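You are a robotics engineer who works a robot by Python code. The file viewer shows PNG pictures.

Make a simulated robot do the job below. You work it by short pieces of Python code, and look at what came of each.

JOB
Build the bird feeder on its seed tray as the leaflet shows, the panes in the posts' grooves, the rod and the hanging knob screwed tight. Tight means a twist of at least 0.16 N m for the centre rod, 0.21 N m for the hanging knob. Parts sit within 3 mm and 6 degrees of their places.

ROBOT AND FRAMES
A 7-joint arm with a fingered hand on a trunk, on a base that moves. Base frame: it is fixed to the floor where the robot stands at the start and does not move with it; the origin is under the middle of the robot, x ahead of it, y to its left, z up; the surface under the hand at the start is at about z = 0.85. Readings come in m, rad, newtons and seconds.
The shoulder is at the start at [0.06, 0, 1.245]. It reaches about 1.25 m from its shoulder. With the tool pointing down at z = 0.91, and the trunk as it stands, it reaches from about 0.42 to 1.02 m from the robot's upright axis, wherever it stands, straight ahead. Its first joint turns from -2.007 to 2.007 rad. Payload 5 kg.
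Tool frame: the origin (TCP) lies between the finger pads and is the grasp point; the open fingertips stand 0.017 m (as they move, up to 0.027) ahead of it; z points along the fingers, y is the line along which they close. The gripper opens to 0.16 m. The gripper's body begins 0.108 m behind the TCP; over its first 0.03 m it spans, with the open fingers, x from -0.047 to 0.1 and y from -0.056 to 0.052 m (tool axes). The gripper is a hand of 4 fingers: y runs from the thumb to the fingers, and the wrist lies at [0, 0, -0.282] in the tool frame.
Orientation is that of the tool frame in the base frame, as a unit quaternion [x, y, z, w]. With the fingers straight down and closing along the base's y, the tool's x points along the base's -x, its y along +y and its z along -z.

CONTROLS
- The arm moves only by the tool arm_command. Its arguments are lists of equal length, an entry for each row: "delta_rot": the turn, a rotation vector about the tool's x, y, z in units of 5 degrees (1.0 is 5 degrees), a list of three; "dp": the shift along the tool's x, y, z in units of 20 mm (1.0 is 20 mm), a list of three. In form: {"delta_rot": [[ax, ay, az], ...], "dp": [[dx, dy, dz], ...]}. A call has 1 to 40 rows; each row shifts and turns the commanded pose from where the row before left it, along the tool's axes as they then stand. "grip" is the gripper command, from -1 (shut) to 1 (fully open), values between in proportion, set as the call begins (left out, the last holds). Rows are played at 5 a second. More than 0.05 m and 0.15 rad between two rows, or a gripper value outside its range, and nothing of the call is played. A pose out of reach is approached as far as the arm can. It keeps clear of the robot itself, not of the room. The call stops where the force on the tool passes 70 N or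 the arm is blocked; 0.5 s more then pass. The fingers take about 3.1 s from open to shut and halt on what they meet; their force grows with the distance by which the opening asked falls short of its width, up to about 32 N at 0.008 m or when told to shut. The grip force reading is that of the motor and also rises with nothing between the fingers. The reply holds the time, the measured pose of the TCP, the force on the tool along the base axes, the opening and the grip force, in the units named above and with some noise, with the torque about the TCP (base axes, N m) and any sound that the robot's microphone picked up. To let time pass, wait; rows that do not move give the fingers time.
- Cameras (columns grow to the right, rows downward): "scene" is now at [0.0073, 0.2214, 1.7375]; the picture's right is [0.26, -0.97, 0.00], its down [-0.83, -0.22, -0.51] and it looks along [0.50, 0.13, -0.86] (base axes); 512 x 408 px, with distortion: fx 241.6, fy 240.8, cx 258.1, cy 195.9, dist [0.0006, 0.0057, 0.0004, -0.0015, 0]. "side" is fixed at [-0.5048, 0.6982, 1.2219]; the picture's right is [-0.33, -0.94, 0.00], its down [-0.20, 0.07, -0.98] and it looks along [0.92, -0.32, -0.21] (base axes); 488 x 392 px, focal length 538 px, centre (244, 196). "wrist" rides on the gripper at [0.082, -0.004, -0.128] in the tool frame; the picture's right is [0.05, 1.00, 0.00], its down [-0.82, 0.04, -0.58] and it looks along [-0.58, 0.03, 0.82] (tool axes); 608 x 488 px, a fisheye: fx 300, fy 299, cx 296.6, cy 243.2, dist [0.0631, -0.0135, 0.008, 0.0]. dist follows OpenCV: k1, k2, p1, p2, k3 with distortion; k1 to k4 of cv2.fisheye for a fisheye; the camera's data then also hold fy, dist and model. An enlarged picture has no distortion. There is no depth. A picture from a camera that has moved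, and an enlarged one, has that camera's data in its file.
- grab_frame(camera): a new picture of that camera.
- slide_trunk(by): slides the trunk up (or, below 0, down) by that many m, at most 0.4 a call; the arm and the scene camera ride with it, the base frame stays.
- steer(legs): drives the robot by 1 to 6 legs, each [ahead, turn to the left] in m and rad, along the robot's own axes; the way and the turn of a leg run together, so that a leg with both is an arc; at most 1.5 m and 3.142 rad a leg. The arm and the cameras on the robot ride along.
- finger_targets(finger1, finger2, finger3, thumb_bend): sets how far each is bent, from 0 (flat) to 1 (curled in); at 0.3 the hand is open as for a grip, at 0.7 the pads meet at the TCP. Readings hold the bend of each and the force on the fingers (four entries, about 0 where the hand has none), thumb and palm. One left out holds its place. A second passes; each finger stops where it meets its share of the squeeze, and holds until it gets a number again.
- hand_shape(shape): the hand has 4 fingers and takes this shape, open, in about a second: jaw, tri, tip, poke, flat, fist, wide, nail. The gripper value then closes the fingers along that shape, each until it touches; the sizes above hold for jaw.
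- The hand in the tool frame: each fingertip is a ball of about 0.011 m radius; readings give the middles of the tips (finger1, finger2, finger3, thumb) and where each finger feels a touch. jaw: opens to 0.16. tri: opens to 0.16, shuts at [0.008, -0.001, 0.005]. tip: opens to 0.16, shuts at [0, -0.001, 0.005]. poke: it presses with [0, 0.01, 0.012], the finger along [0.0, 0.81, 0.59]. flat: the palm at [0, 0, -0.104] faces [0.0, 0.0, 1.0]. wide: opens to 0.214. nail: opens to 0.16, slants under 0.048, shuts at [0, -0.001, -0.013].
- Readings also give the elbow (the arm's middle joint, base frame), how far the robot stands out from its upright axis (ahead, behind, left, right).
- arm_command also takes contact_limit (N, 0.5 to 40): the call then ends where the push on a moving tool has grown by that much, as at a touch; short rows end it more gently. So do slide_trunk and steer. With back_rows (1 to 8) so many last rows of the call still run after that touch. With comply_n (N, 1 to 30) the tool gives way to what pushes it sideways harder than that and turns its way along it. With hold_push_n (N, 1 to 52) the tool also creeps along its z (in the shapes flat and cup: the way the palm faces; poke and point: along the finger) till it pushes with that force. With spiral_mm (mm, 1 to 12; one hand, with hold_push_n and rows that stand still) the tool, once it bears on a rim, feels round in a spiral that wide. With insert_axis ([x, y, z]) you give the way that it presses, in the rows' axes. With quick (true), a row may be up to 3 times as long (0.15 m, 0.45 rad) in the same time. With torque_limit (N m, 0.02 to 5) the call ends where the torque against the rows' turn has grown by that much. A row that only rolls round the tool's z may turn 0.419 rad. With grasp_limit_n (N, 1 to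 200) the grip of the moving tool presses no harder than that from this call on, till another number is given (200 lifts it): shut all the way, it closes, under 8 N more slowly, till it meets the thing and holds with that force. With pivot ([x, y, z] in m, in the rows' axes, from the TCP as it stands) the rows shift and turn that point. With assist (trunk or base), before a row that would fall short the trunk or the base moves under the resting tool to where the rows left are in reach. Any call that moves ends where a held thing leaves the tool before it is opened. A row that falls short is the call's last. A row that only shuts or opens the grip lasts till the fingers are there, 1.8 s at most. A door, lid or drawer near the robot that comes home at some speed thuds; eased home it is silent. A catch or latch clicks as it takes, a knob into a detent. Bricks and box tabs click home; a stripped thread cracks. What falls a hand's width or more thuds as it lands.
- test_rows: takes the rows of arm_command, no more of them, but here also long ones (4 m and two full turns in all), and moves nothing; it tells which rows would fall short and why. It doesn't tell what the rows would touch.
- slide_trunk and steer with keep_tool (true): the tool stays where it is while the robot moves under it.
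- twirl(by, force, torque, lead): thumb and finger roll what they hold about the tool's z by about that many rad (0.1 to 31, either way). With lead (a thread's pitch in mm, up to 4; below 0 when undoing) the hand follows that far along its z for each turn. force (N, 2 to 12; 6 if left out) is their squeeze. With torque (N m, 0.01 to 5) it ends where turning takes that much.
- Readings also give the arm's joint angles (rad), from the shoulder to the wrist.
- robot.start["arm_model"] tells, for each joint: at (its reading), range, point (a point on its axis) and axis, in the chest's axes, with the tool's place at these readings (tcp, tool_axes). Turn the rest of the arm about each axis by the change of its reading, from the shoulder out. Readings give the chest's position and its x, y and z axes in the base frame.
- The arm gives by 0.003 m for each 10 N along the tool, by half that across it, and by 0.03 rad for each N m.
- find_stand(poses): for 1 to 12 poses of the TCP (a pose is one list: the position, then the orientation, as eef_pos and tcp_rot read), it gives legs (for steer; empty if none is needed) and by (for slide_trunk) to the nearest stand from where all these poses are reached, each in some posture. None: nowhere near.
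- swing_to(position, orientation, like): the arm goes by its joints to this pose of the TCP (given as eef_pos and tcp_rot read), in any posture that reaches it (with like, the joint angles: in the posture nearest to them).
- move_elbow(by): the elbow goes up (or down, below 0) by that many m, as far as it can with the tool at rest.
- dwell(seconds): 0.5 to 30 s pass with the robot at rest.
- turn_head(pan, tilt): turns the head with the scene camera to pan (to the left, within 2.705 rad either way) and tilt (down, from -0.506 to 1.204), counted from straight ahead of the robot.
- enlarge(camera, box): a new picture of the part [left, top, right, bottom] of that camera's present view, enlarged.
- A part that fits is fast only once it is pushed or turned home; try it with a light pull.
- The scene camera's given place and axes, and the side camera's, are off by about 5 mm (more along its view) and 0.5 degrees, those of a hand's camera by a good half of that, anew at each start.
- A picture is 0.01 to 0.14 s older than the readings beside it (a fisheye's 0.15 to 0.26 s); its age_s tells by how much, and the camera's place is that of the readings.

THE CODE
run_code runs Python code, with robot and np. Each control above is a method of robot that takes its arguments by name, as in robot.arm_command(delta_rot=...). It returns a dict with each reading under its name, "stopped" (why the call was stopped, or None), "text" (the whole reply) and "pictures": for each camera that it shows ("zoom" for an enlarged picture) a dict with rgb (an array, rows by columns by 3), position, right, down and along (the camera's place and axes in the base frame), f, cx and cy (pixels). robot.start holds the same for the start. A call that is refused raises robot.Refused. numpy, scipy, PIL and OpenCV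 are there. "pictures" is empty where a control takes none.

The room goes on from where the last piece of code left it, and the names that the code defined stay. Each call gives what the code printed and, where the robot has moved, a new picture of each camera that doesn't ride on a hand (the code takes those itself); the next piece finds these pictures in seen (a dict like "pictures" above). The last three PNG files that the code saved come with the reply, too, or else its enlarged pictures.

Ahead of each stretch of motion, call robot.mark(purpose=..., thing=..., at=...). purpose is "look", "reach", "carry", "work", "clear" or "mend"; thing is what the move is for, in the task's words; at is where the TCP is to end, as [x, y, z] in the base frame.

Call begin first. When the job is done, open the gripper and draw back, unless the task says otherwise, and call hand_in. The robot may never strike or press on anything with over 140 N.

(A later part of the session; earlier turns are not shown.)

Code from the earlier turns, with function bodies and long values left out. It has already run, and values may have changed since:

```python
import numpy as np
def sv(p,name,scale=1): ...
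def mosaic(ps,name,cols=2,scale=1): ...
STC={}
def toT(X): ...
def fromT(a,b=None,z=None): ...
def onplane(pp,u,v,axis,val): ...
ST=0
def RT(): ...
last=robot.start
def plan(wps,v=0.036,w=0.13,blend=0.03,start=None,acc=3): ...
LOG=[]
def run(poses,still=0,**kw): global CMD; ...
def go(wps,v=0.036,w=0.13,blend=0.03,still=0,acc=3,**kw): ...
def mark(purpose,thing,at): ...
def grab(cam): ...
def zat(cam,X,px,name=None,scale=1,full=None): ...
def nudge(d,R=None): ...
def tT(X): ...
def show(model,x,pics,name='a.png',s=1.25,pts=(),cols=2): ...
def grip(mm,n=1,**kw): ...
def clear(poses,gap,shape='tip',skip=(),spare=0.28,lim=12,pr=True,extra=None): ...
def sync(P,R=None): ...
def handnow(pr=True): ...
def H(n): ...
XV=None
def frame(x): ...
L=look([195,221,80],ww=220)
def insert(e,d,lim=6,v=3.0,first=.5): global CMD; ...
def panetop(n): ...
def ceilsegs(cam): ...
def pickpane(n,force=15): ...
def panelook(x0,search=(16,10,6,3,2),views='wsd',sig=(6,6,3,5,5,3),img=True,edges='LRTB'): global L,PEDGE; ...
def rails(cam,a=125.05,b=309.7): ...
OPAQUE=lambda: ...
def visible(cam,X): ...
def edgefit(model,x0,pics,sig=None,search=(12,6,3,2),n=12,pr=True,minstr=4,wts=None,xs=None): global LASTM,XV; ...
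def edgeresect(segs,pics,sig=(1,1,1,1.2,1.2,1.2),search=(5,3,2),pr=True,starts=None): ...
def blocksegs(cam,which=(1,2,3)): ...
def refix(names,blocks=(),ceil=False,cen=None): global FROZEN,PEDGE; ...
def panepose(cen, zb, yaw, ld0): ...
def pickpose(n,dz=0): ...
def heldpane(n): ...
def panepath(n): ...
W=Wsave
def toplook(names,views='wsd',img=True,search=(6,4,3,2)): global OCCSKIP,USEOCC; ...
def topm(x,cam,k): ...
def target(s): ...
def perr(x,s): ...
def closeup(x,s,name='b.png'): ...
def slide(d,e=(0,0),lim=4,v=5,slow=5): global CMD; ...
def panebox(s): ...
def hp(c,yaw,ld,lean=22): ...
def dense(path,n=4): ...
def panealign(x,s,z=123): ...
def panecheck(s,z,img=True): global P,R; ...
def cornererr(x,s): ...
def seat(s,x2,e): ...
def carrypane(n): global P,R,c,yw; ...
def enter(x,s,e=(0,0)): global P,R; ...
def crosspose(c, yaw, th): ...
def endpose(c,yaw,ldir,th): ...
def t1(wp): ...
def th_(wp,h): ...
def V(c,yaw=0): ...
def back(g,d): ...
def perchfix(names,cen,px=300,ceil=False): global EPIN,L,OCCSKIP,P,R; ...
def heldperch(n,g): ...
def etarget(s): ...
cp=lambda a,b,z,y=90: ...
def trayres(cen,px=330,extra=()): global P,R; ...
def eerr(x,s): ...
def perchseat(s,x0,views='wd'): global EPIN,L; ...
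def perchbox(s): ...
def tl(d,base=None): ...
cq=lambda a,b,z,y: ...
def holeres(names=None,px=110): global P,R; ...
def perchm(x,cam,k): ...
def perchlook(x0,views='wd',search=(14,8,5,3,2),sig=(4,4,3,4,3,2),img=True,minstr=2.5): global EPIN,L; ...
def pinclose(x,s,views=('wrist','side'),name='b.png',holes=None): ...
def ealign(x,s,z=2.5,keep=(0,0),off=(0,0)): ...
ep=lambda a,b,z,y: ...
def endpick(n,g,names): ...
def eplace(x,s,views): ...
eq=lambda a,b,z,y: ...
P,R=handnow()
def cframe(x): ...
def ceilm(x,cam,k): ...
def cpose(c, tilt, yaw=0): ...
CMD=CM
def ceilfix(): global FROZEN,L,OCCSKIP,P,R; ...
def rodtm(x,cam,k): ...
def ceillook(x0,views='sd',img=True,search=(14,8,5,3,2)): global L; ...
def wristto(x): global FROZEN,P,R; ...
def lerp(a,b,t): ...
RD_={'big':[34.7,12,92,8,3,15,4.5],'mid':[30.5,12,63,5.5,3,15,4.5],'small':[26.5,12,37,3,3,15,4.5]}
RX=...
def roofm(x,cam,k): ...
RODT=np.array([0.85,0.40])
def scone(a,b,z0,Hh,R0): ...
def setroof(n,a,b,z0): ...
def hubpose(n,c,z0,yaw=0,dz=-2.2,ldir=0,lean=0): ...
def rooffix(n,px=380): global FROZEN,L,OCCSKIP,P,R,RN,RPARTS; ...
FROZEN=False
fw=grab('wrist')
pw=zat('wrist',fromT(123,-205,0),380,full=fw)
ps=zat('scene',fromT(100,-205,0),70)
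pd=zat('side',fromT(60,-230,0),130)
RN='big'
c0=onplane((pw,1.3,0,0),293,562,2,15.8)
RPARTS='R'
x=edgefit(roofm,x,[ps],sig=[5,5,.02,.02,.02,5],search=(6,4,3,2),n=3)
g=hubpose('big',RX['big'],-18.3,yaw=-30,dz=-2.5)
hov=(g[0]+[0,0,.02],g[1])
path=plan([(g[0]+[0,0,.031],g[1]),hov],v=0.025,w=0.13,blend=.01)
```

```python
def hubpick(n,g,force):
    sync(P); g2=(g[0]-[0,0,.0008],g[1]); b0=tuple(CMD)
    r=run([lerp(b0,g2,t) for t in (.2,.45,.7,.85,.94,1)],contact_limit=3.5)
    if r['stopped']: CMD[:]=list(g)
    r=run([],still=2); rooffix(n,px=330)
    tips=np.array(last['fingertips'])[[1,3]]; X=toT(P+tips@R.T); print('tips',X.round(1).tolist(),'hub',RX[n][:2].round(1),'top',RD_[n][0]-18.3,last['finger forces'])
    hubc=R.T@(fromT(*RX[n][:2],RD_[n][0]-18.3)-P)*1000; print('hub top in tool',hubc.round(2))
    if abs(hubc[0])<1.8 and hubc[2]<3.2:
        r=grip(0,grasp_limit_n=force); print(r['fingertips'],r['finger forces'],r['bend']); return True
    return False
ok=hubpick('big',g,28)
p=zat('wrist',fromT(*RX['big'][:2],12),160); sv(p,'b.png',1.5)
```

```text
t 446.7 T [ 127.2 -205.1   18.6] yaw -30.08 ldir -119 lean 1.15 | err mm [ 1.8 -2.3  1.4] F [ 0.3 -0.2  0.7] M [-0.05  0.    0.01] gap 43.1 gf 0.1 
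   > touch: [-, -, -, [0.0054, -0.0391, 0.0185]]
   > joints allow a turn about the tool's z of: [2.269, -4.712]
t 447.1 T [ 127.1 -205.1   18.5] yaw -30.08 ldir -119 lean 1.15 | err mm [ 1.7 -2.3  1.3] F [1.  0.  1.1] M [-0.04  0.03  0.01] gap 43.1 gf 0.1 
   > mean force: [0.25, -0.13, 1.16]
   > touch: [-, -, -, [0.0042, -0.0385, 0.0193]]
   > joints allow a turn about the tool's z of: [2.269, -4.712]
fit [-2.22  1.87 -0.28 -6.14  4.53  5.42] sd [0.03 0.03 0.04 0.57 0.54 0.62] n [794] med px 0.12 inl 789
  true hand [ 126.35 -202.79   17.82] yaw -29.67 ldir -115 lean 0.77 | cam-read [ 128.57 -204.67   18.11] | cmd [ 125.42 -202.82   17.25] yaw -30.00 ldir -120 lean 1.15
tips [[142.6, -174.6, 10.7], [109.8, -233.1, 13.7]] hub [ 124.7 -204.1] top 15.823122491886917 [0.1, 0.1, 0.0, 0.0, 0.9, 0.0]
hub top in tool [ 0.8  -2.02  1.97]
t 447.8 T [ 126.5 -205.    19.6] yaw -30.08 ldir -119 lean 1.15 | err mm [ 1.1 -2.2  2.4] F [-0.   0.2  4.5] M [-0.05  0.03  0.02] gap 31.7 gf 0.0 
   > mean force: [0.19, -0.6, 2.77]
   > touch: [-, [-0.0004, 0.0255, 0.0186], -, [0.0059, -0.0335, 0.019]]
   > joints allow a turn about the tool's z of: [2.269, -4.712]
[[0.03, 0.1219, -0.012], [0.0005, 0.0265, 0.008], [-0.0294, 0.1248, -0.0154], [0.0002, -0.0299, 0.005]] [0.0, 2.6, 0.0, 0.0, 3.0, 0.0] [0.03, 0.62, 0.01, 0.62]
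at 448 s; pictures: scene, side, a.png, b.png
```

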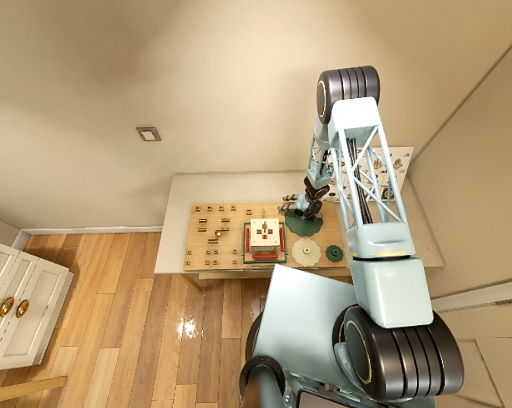

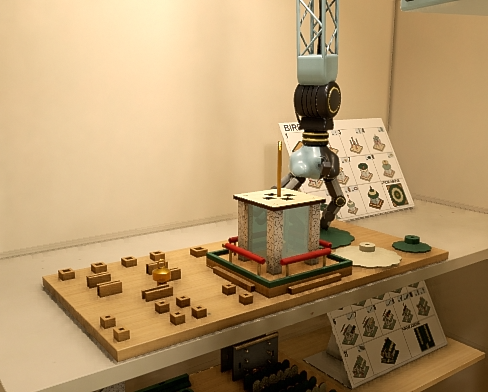

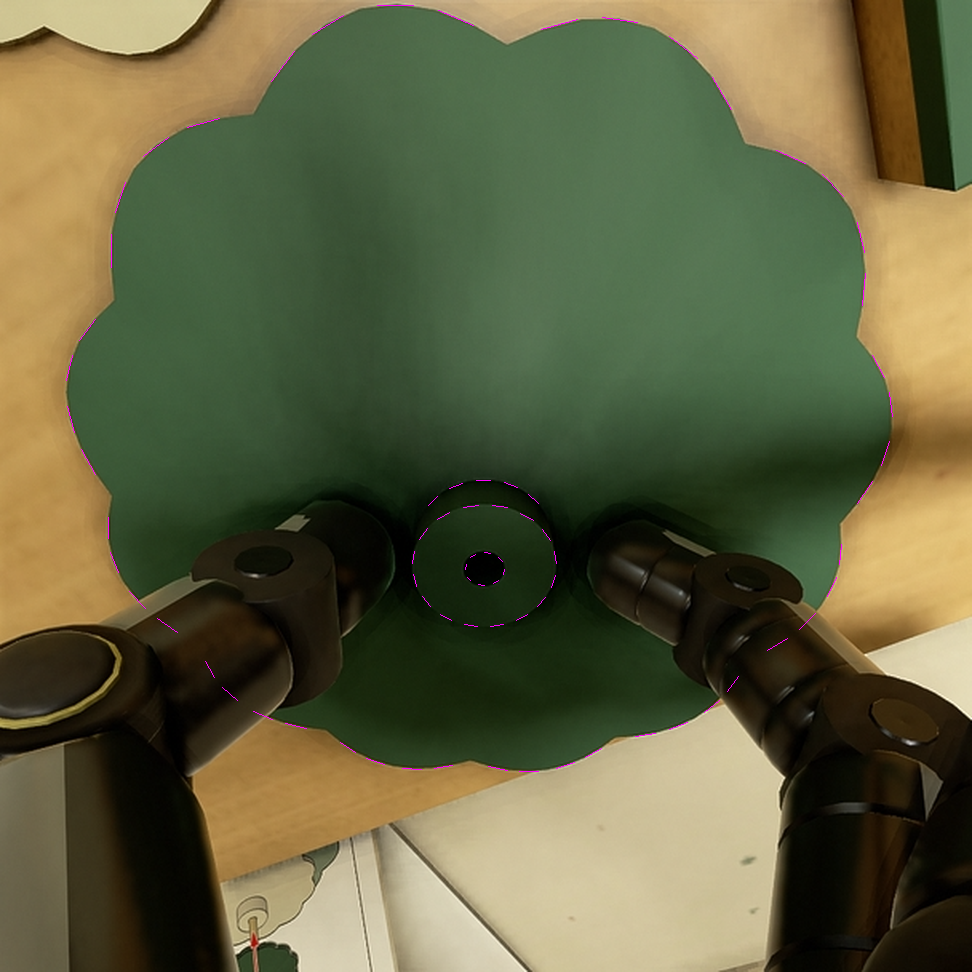

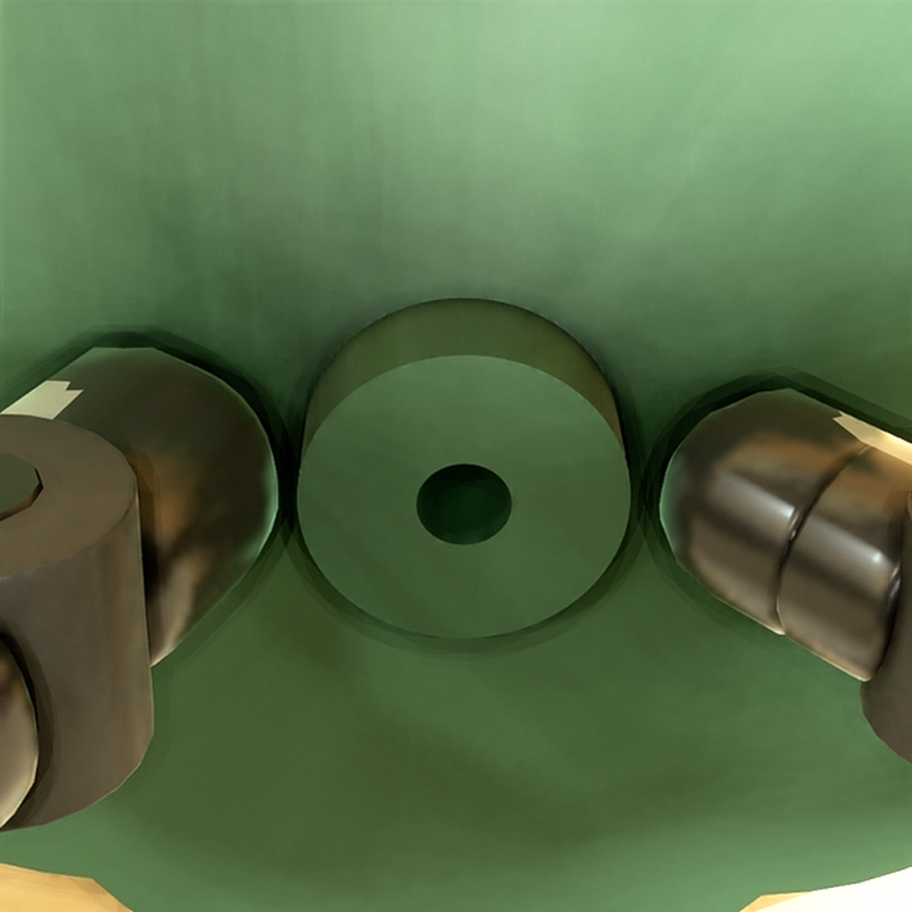

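```python
r=run([],still=5); print(r['fingertips'],r['finger forces'],r['bend'])
p=zat('wrist',fromT(*RX['big'][:2],12),160); sv(p,'b.png',1.5)
```

```text
t 449.3 T [ 126.4 -205.1   19.7] yaw -30.19 ldir -119 lean 1.15 | err mm [ 1.  -2.3  2.5] F [ 0.8 -1.1  5.8] M [0.01 0.02 0.  ] gap 26.2 gf 28.4 
   > mean force: [0.07, -0.58, 6.96]
   > touch: [-, [0.0, 0.0165, 0.0091], -, [-0.0002, -0.0211, 0.0079]]
   > joints allow a turn about the tool's z of: [2.269, -4.712]
[[0.0307, 0.104, 0.0002], [-0.0008, 0.0221, 0.0057], [-0.0293, 0.1054, 0.0004], [0.0004, -0.027, 0.0043]] [0.0, 28.6, 0.0, 0.0, 30.1, 0.0] [0.19, 0.65, 0.19, 0.63]
at 449 s; pictures: scene, side, b.png
```

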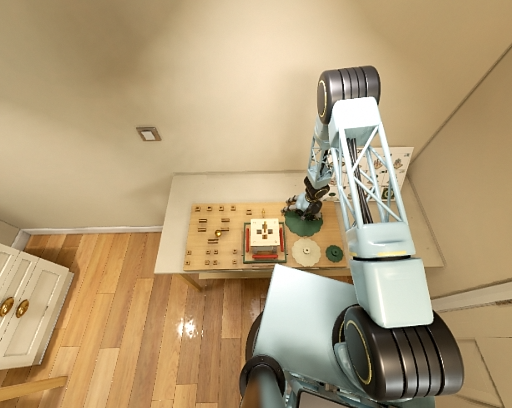

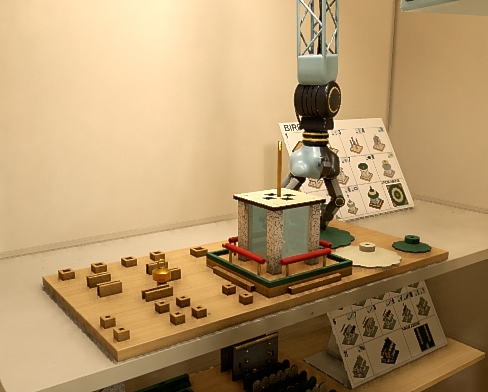

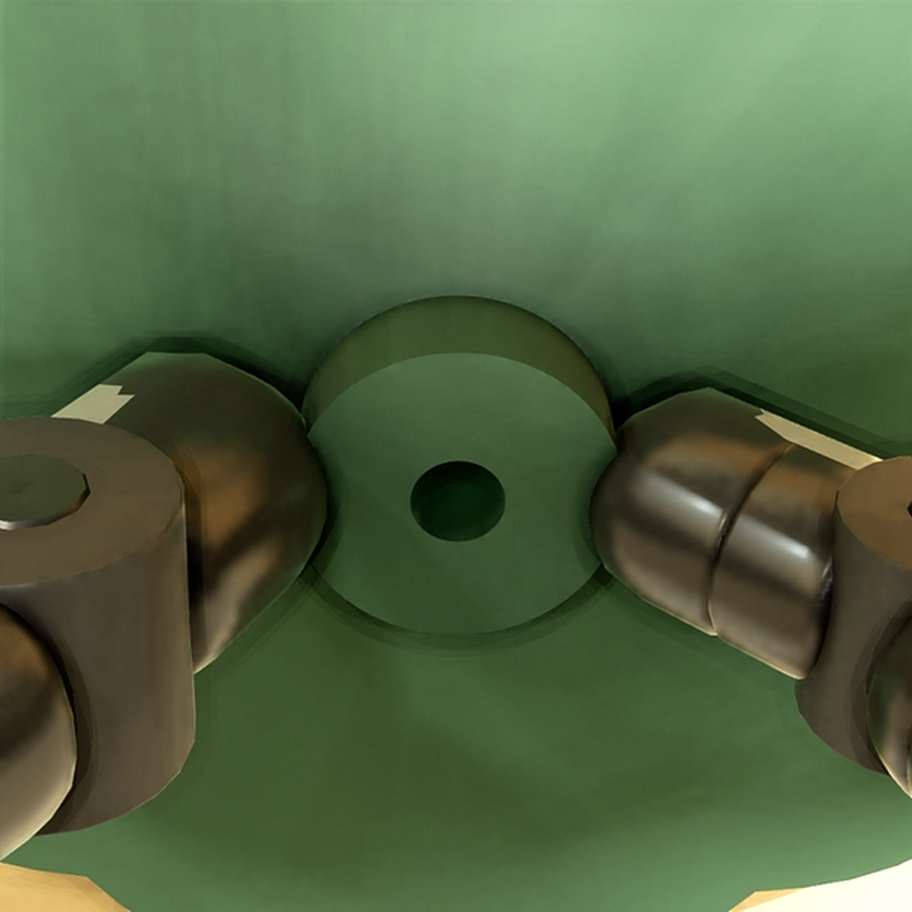

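```python
def roofinhand(n,x0,px=330,img=True):
    global RN,RPARTS,L
    RN=n; RPARTS='HRBS'; L=[zat('wrist',tT(np.array(x0[:3])+[0,0,15]),px)]
    x=edgefit(roofm,x0,L,sig=[4,4,4,3,3,3],search=(16,10,6,4,3,2),n=3); Pc,Rc=handnow(False); c,M=frame(x)
    Mt=Rc.T@RT()@M; ct=Rc.T@(tT(c+M@[0,0,RD_[n][0]])-Pc)*1000
    print('  hub top in tool',ct.round(2),'axis in tool (deg)',np.degrees(Mt[:2,2]).round(2))
    if img: show(roofm,x,L,s=1.3,cols=1)
    return x
mark('carry','big green roof',hubpose('big',RODT,128,yaw=-30)[0])
r=go([nudge([0,0,22])],v=0.008,acc=2,still=3); print(r['finger forces'])
x=roofinhand('big',RX['big']+[0,0,20,0,0,0])
```

```text
t 450.9 T [ 127.4 -204.5   39.7] yaw -29.97 ldir -124 lean 1.28 | err mm [ 2.  -1.6  0.5] F [-0.4  0.2 -1.6] M [ 0.01  0.02 -0.03] gap 26.4 gf 27.8 
   > mean force: [0.04, -0.01, -1.49]
   > touch: [-, [-0.0003, 0.0149, 0.0071], -, [-0.0004, -0.0187, 0.0066]]
   > joints allow a turn about the tool's z of: [2.269, -4.712]
[0.0, 27.2, 0.1, 0.1, 27.4, 0.0]
fit [ 128.14 -205.96    1.56   -0.17    0.07   -0.07] sd [0.04 0.05 0.07 0.07 0.07 0.07] n [178] med px 0.10 inl 178
  hub top in tool [ 0.53 -1.07  3.46] axis in tool (deg) [0.17 1.22]
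at 451 s; pictures: scene, side, a.png
```

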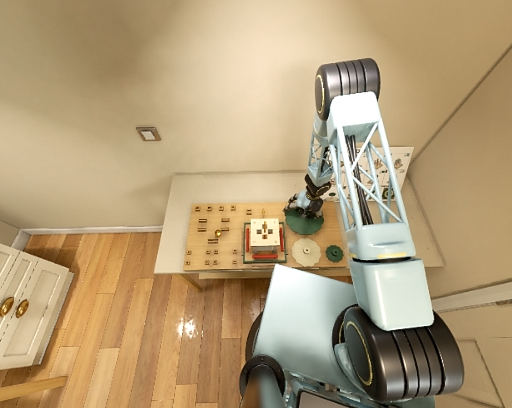

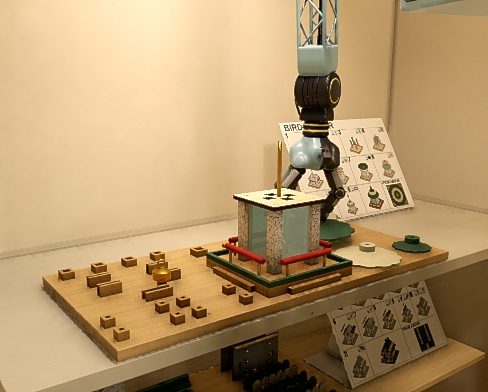

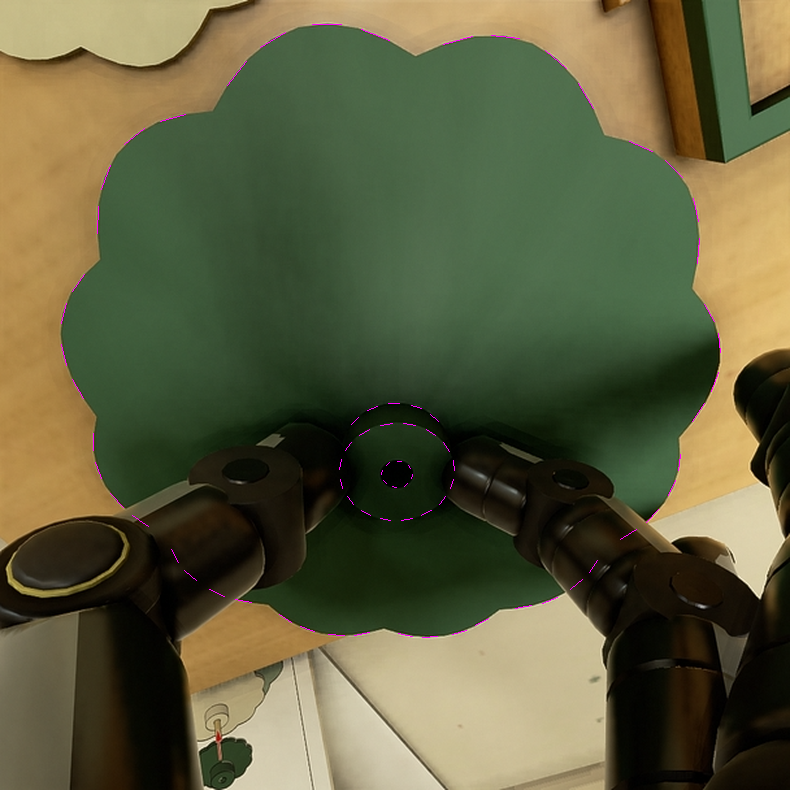

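```python
def heldroof(n):
    R0=RD_[n][2]+RD_[n][3]; Hh=RD_[n][0]; S=[[r*np.cos(t),r*np.sin(t)-1,Hh+3.4-3,3] for r in np.arange(0,R0-2,6) for t in np.arange(0,6.28,min(1,6/(r+1)))]; return np.array(S)
def roofcarry(n,yaw,via):
    W.pop(n,None); W.pop(n+'hub',None); hp_=lambda c,z,y=yaw:hubpose(n,c,z,yaw=y,dz=-1.3)
    wp=[hp_(*v) for v in via]+[hp_(RODT+[0,-4],254),hp_(RODT,242)]
    path=plan(wp,v=0.032,w=0.13,blend=.03); o=clear(dense(path),27,extra=heldroof(n)); t=t1(path); print(len(path),t)
    assert t.startswith('every') and o[0][1][0]>4
    return run(path,still=6)
def rooflook(n,x0,views='sd',img=True,search=(14,8,5,3,2)):
    global RN,RPARTS,L,P,R,FROZEN
    RN=n; RPARTS='HRBU'; c=np.array(x0[:3])+[0,0,10]; R0=RD_[n][2]; L=[]
    if 's' in views: L.append(zat('scene',tT(c),max(40,R0*.78)))
    if 'd' in views: L.append(zat('side',tT(c),max(70,R0*1.45)))
    x=edgefit(roofm,x0,L,sig=[3,3,3,2,2,3],search=search,n=3)
    if img: show(roofm,x,L,s=1.5)
    return x
r=roofcarry('big',-30,[((128,-208),150),((95,-150),262)])
x=rooflook('big',[.8,.4,242,0,0,0]); xw=roofinhand('big',x,img=False)
```

```text
clear: [('held', 'rimF', 7.2, 0), ('held', 'rimR', 7.2, 0), ('held', 'rod', 9.9, 67), ('held', 'tray', 10.4, 0)]
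17 every row is in reach
t 455.6 T [  3.4   0.8 280.7] yaw -30.08 ldir -118 lean 1.27 | err mm [ 1.8 -0.9  1.2] F [ 0.3  0.3 -1.3] M [-0.03 -0.03  0.02] gap 25.9 gf 27.9 
   > mean force: [0.13, -0.18, -1.61]
   > touch: [-, [-0.0007, 0.0156, 0.0078], -, [0.0002, -0.0176, 0.0052]]
   > joints allow a turn about the tool's z of: [1.571, -5.236]
fit [  3.79   0.5  242.35   1.09  -0.09   0.  ] sd [0.13 0.13 0.13 0.09 0.13 0.22] n [126, 66] med px 0.39 inl 126
fit [  3.71   0.44 241.9   -0.28   0.06   0.  ] sd [0.04 0.04 0.07 0.07 0.07 0.07] n [177] med px 0.10 inl 177
  hub top in tool [ 0.45 -0.96  3.43] axis in tool (deg) [0.25 1.21]
at 456 s; pictures: scene, side, a.png
```

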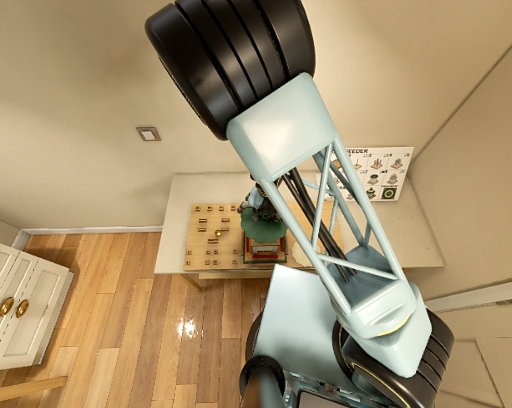

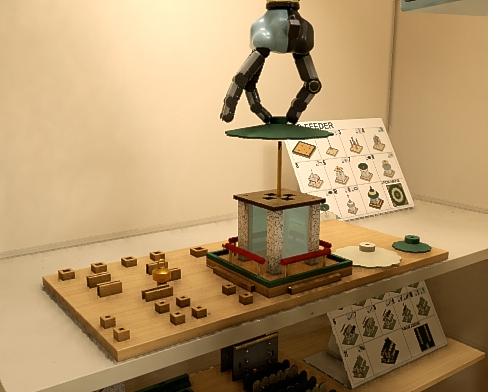

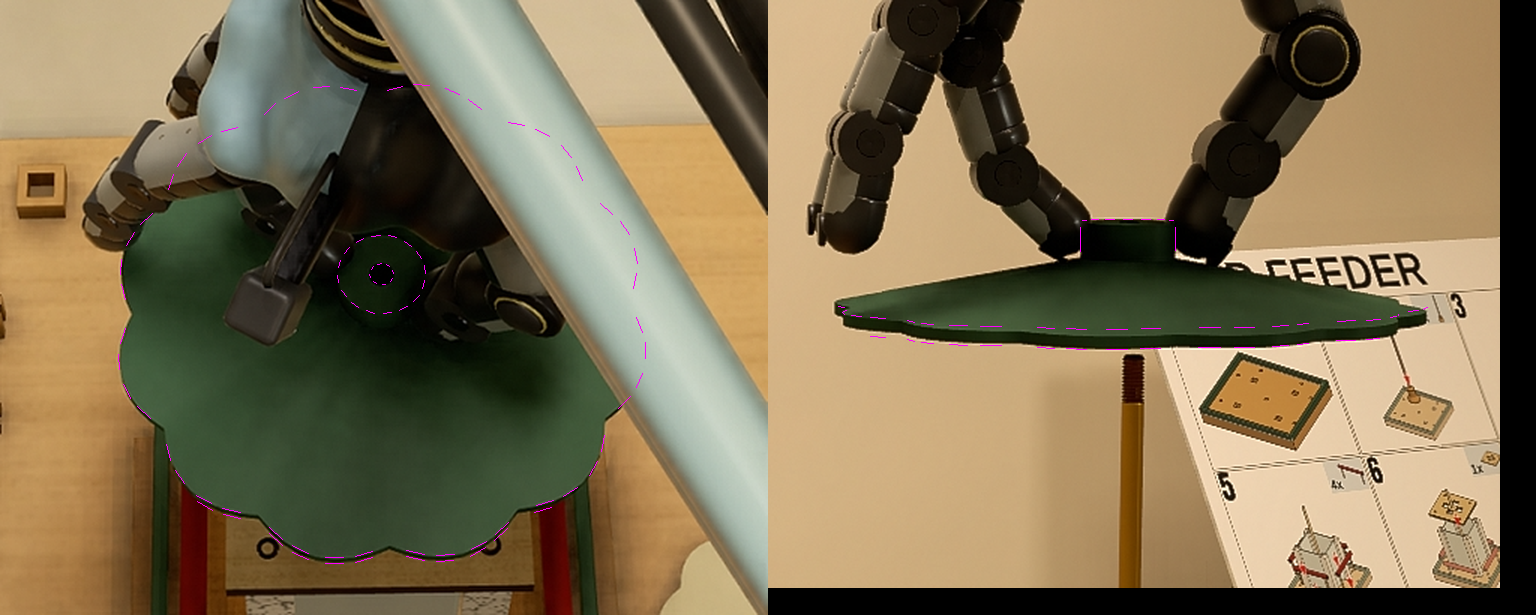

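```python
ZU=2.5
def roofm2(x,cam,k):
    global RPARTS
    zu=x[6] if len(x)>6 else ZU; o=RPARTS; RPARTS=o.replace('U',''); S=roofm(x[:6],cam,k); RPARTS=o
    c,M=frame(x[:6]); cv_,Mv=frame(XV[:6] if XV is not None and not FROZEN else x[:6]); lc=(cam-cv_)@Mv; D0=RD_[RN]; rr=lambda t:D0[2]+D0[3]*abs(np.sin(6*t))
    pol=lambda t:c+M@np.array([rr(t)*np.cos(t),rr(t)*np.sin(t),zu])
    for i in range(12):
        for u in (.12,.32,.56,.76):
            t0=(i+u)*np.pi/6; t1=t0+.12*np.pi/6; tm=(t0+t1)/2; d=lc-np.array([rr(tm)*np.cos(tm),rr(tm)*np.sin(tm),3]); out=d[0]*np.cos(tm)+d[1]*np.sin(tm)
            if out>.5*np.hypot(*d[:2]) and out>.28*abs(d[2]): S.append((pol(t0),pol(t1)))
    return S
RN='big'; RPARTS='HRB'; c=fromT(3,0,252)
L=[zat('scene',fromT(-40,0,248),55),zat('scene',fromT(-20,50,248),42),zat('side',c,125),zat('side',fromT(3,0,262),70)]
x=edgefit(roofm2,np.r_[xw,2.5],L,sig=[2,2,2,.15,.15,.3,1.5],search=(4,3,2,2),n=3)
show(roofm2,x,L,s=1.5)
```

```text
fit [  4.6    0.43 242.03  -0.15   0.17   0.04   2.13] sd [0.05 0.05 0.06 0.04 0.04 0.08 0.06] n [118, 64, 126, 72] med px 0.15 inl 359
at 456 s; pictures: a.png
```

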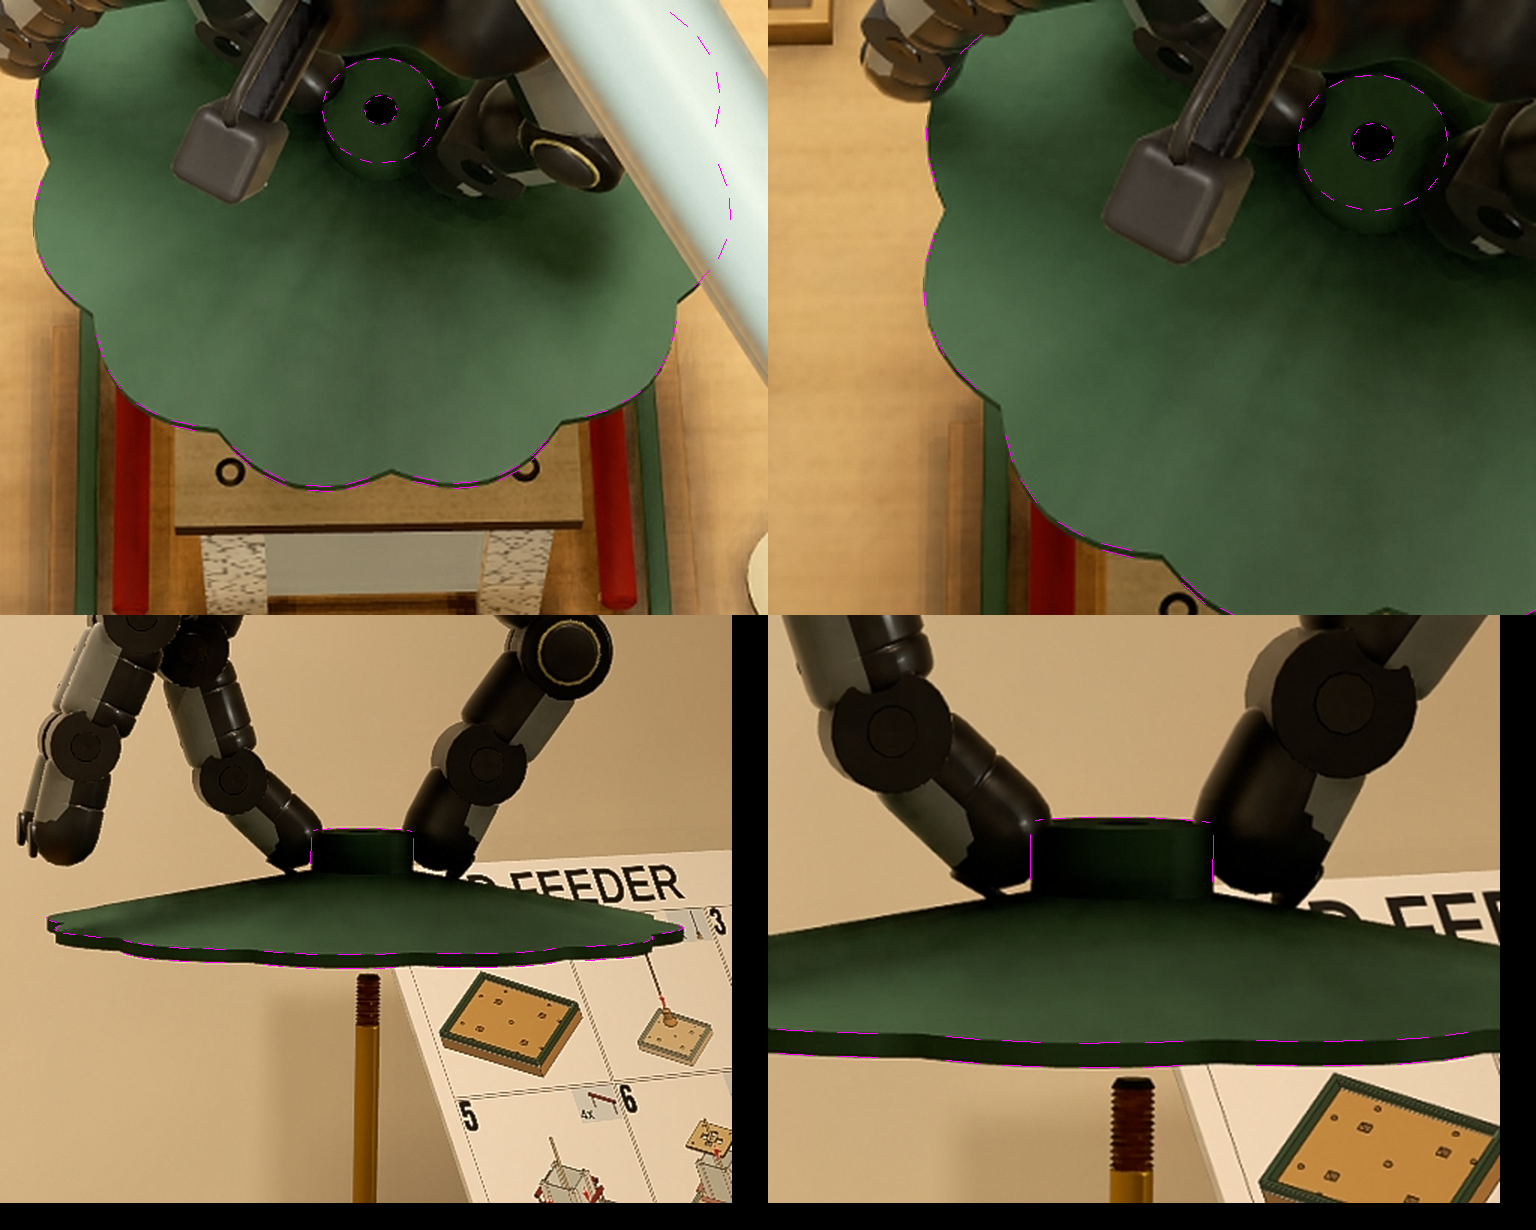

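```python
ZU=2.1
def rooflook(n,x0,img=True,search=(8,5,3,2,2)):
    global RN,RPARTS,L
    xw=roofinhand(n,x0,img=False); RPARTS='HRB'; R0=RD_[n][2]; c=np.array(xw[:3])
    L=[zat('scene',tT(c+[-R0*.42,0,6]),max(40,R0*.6)),zat('side',tT(c+[0,0,10]),max(70,R0*1.35)),zat('side',tT(c+[0,0,20]),70)]
    x=edgefit(roofm2,xw,L,sig=[3,3,3,.15,.15,.3],search=(14,9,6),n=3,pr=False)
    x=edgefit(roofm2,xw,L,sig=[3,3,3,.15,.15,.3],search=(4,3,2,2),n=3,xs=x)
    if img: show(roofm2,x,L,s=1.3)
    return x
r=go([nudge([-3.7,0,-3]),nudge([-3.75,0,-7])],v=0.005,acc=2,still=5,blend=.002)
x=rooflook('big',[.85,.4,235,0,0,0])
```

```text
t 457.3 T [  1.6  -1.  272.9] yaw -30.08 ldir -118 lean 1.27 | err mm [ 3.7 -2.7  0.4] F [ 0.   0.1 -1.7] M [-0.03  0.01  0.  ] gap 25.9 gf 28.1 
   > mean force: [-0.28, -0.12, -1.14]
   > touch: [-, [-0.0003, 0.0152, 0.0077], -, [-0.0002, -0.0185, 0.0054]]
   > joints allow a turn about the tool's z of: [1.571, -5.236]
fit [  0.46  -0.52 235.57  -0.32   0.09   0.04] sd [0.04 0.04 0.07 0.07 0.07 0.07] n [185] med px 0.09 inl 185
  hub top in tool [ 0.43 -0.98  3.42] axis in tool (deg) [0.25 1.2 ]
fit [  1.9    0.12 234.82  -0.17   0.17   0.05] sd [0.06 0.07 0.06 0.04 0.04 0.1 ] n [123, 127, 73] med px 0.13 inl 311
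at 457 s; pictures: scene, side, a.png
```

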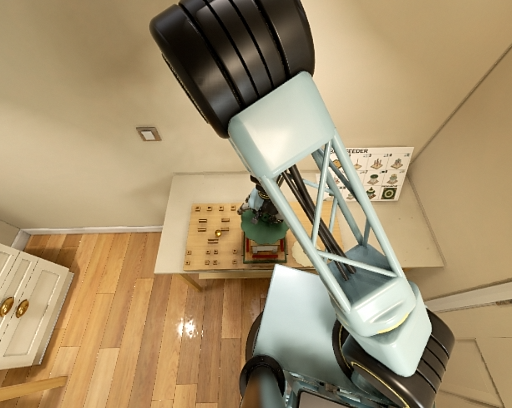

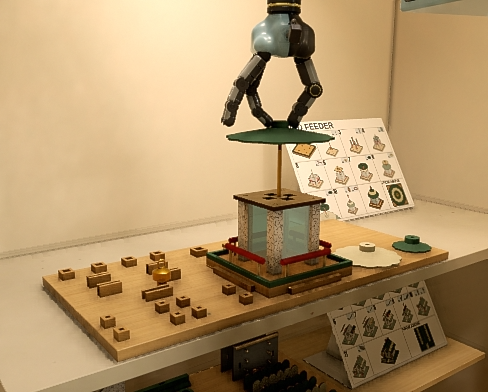

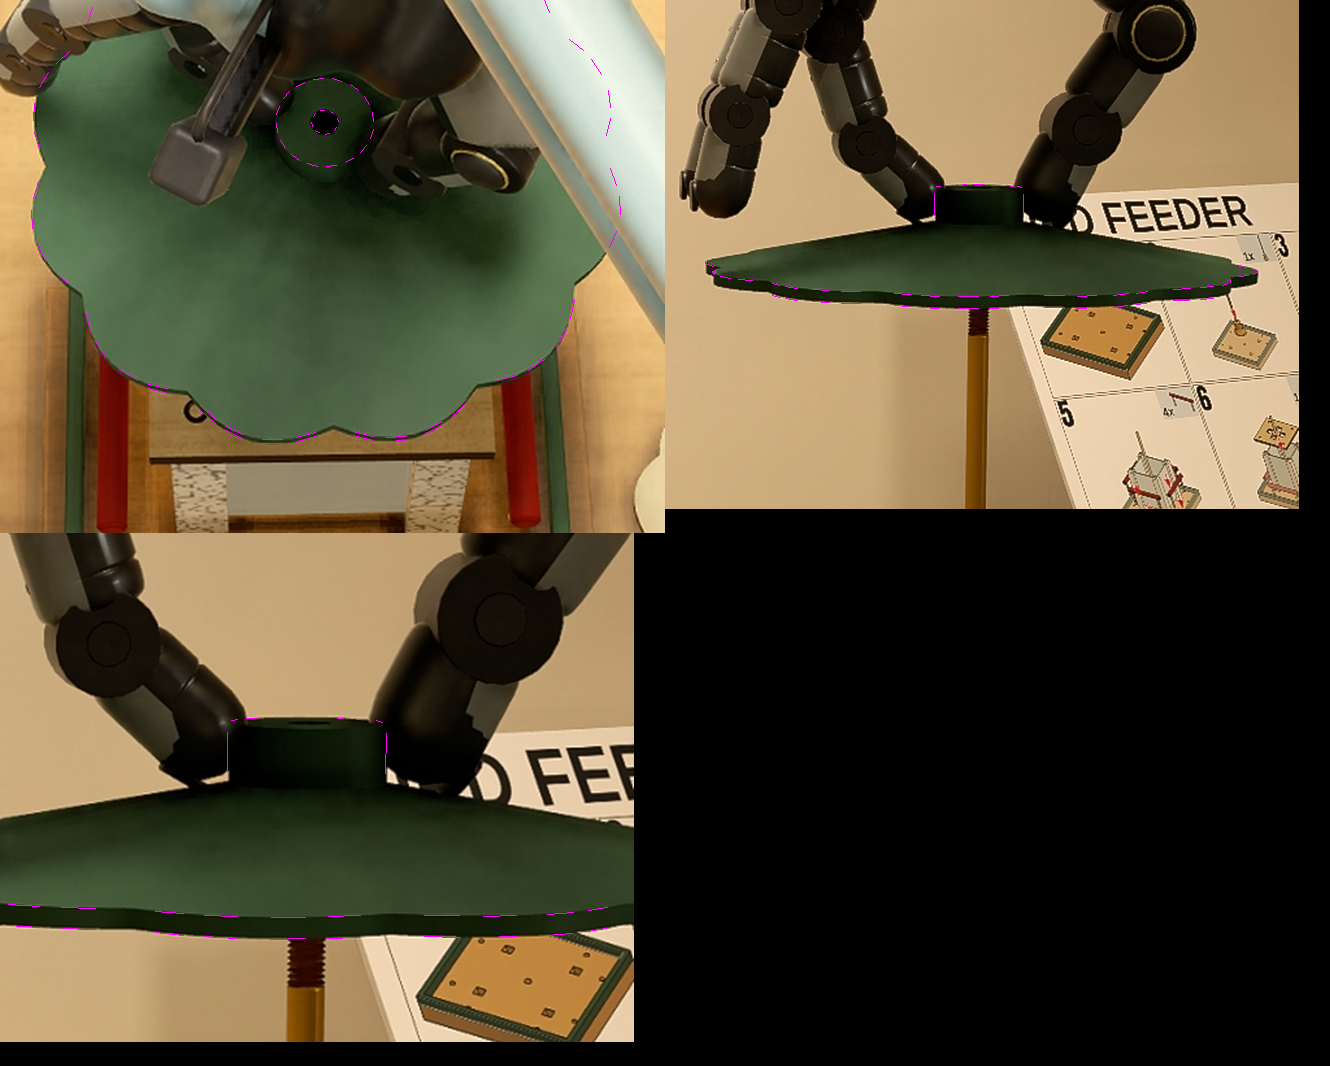

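```python
z0=toT(CMD[0])[2]; r=insert([0.95,-0.25],55,lim=3,v=4.5,first=.8)
r=run([],still=3)
x=rooflook('big',[.7,.4,x[2]-(z0-toT(CMD[0])[2]),0,0,0])
```

```text
t 461.0 T [ -1.1   1.7 217. ] yaw -30.08 ldir -118 lean 1.27 | err mm [ 2.  -0.2 -0.5] F [ 0.3  0.  -1.7] M [-0.01  0.03 -0.01] gap 25.9 gf 28.2 
   > touch: [-, [-0.0005, 0.0149, 0.0068], -, [-0.0002, -0.0186, 0.0059]]
   > joints allow a turn about the tool's z of: [1.745, -5.236]
   went down 55.9
t 461.7 T [ -1.    1.7 217.1] yaw -30.08 ldir -118 lean 1.27 | err mm [ 2.1 -0.3 -0.4] F [ 0.2 -0.2 -0.8] M [-0.01  0.   -0.03] gap 25.9 gf 27.8 
   > mean force: [0.05, -0.08, -1.61]
   > touch: [-, [-0.0006, 0.0148, 0.0068], -, [0.0002, -0.0179, 0.0062]]
   > joints allow a turn about the tool's z of: [1.745, -5.236]
fit [  0.82   0.49 180.37  -0.24   0.13   0.1 ] sd [0.05 0.05 0.08 0.08 0.08 0.07] n [161] med px 0.11 inl 149
  hub top in tool [ 0.44 -0.89  3.45] axis in tool (deg) [0.25 1.27]
fit [  0.75   0.81 179.9   -0.16   0.17   0.09] sd [0.07 0.07 0.06 0.04 0.04 0.1 ] n [109, 138, 70] med px 0.16 inl 302
at 462 s; pictures: scene, side, a.png
```

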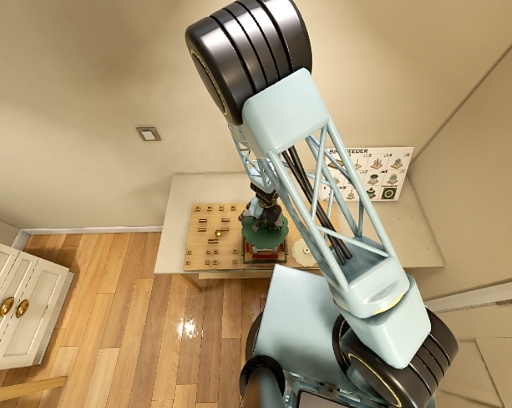

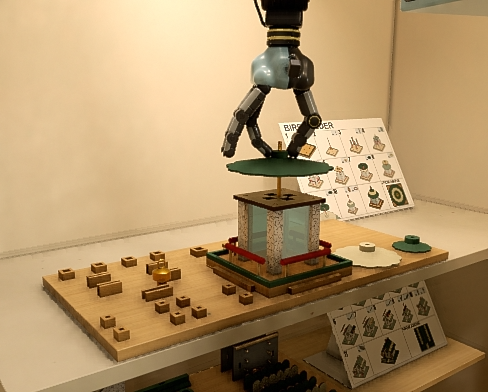

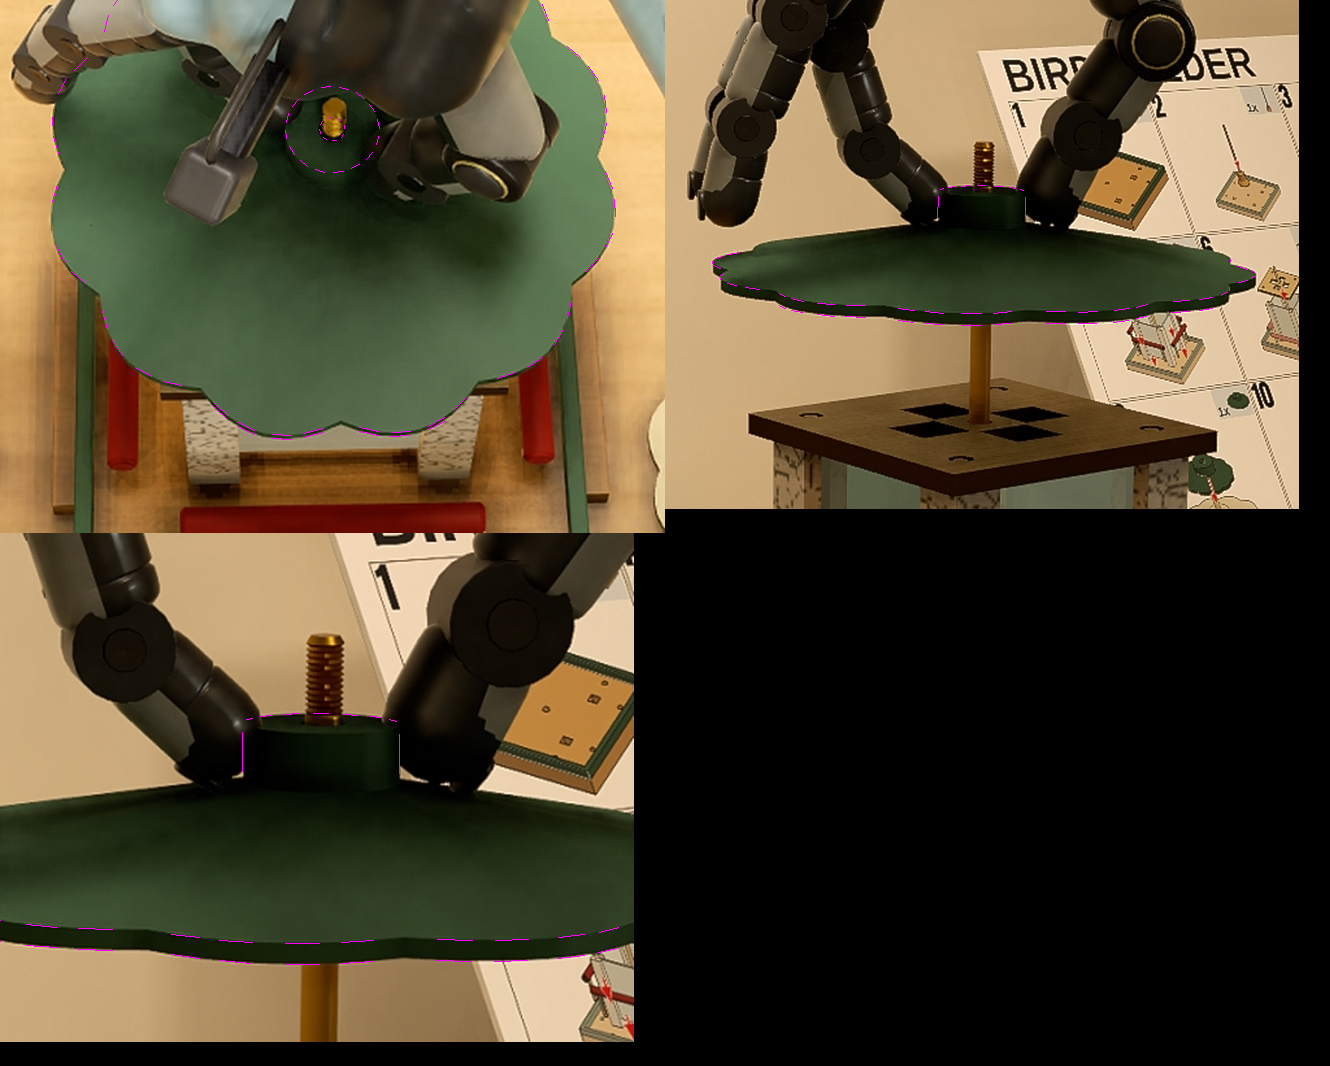

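```python
def roofseat(n,x,zs,e):
    z0=toT(CMD[0])[2]; r=slide(x[2]-zs+2.5,e=e,lim=5); r=run([],still=2)
    x2=rooflook(n,[.4,.4,zs,0,0,0])
    if LOG[-2]['stopped']: CMD[0]=CMD[0]+np.array([0,0,(z0-(x[2]-x2[2])-toT(CMD[0])[2])/1000])
    setroof(n,*x2[:3]); return x2
xb=roofseat('big',x,128,(0.3,0.4))
for yaw in (-60,-90,-120,-150,-180):
    g=hubpose('mid',RX['mid'],-18.3,yaw=yaw,dz=-2.0); print(yaw); clear([(g[0]+[0,0,z/1000],g[1]) for z in (0,20,60,120,180)],44,skip=('mid','midhub'),lim=25)
```

```text
t 465.0 T [  0.    0.8 165.6] yaw -30.08 ldir -118 lean 1.27 | err mm [0. 0. 0.] F [-0.3 -1.  -1.2] M [-0.01  0.    0.04] gap 25.9 gf 28.2 STOP: stopped in row 13: the force on the tool changed by as much as was asked; the commanded pose now lies on the row's line, as far along as the tool got
   > touch: [-, [0.0, 0.0152, 0.0067], -, [-0.0002, -0.0176, 0.0048]]
   > joints allow a turn about the tool's z of: [6.283, -5.236]
   > stopped in row 13: the force on the tool changed by as much as was asked; the commanded pose now lies on the row's line, as far along as the tool got
   went down 51.5
t 465.4 T [ -0.8   0.5 165.9] yaw -29.97 ldir -118 lean 1.27 | err mm [ 2.6 -1.1 -0.1] F [ 0.6  0.3 -0.2] M [0.   0.01 0.02] gap 25.9 gf 28.3 
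   > mean force: [0.59, 0.5, -1.14]
   > touch: [-, [0.0002, 0.0149, 0.007], -, [0.0, -0.0181, 0.0056]]
   > joints allow a turn about the tool's z of: [6.283, -5.236]
fit [ -0.78   1.04 128.16  -0.13   0.     0.11] sd [0.05 0.06 0.08 0.08 0.08 0.07] n [144] med px 0.09 inl 141
  hub top in tool [ 0.38 -0.92  3.43] axis in tool (deg) [0.12 1.22]
fit [  0.39   0.77 127.56  -0.14   0.19   0.13] sd [0.07 0.07 0.06 0.04 0.04 0.1 ] n [105, 151, 70] med px 0.16 inl 307
-60
clear: [('f1', 'perchR', 11.5, 0), ('f1', 'rimR', 11.8, 0), ('f1', 'big', 13.8, 3), ('f1', 'tray', 15.0, 0), ('th', 'board', 15.5, 0), ('f2', 'board', 17.4, 0), ('f1', 'board', 20.1, 0), ('f3', 'board', 20.1, 0)]
-90
clear: [('cam', 'big', 10.7, 0), ('th', 'board', 15.5, 0), ('f2', 'board', 17.4, 0), ('f1', 'board', 20.1, 0), ('f3', 'board', 20.1, 0)]
-120
clear: [('cam', 'big', 7.9, 0), ('th', 'board', 15.5, 0), ('f2', 'board', 17.4, 0), ('f1', 'board', 20.1, 0), ('f3', 'board', 20.1, 0)]
-150
clear: [('f3', 'small', 13.4, 0), ('th', 'board', 15.5, 0), ('f2', 'board', 17.4, 0), ('f1', 'board', 20.1, 0), ('f3', 'board', 20.1, 0), ('f3', 'smallhub', 20.8, 0)]
-180
clear: [('f3', 'small', 12.6, 0), ('f3', 'smallhub', 12.9, 0), ('th', 'board', 15.5, 0), ('f1', 'small', 15.8, 0), ('f2', 'board', 17.4, 0), ('f1', 'board', 20.1, 0), ('f3', 'board', 20.1, 0), ('f1', 'smallhub', 23.3, 0)]
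at 465 s; pictures: scene, side, a.png
```

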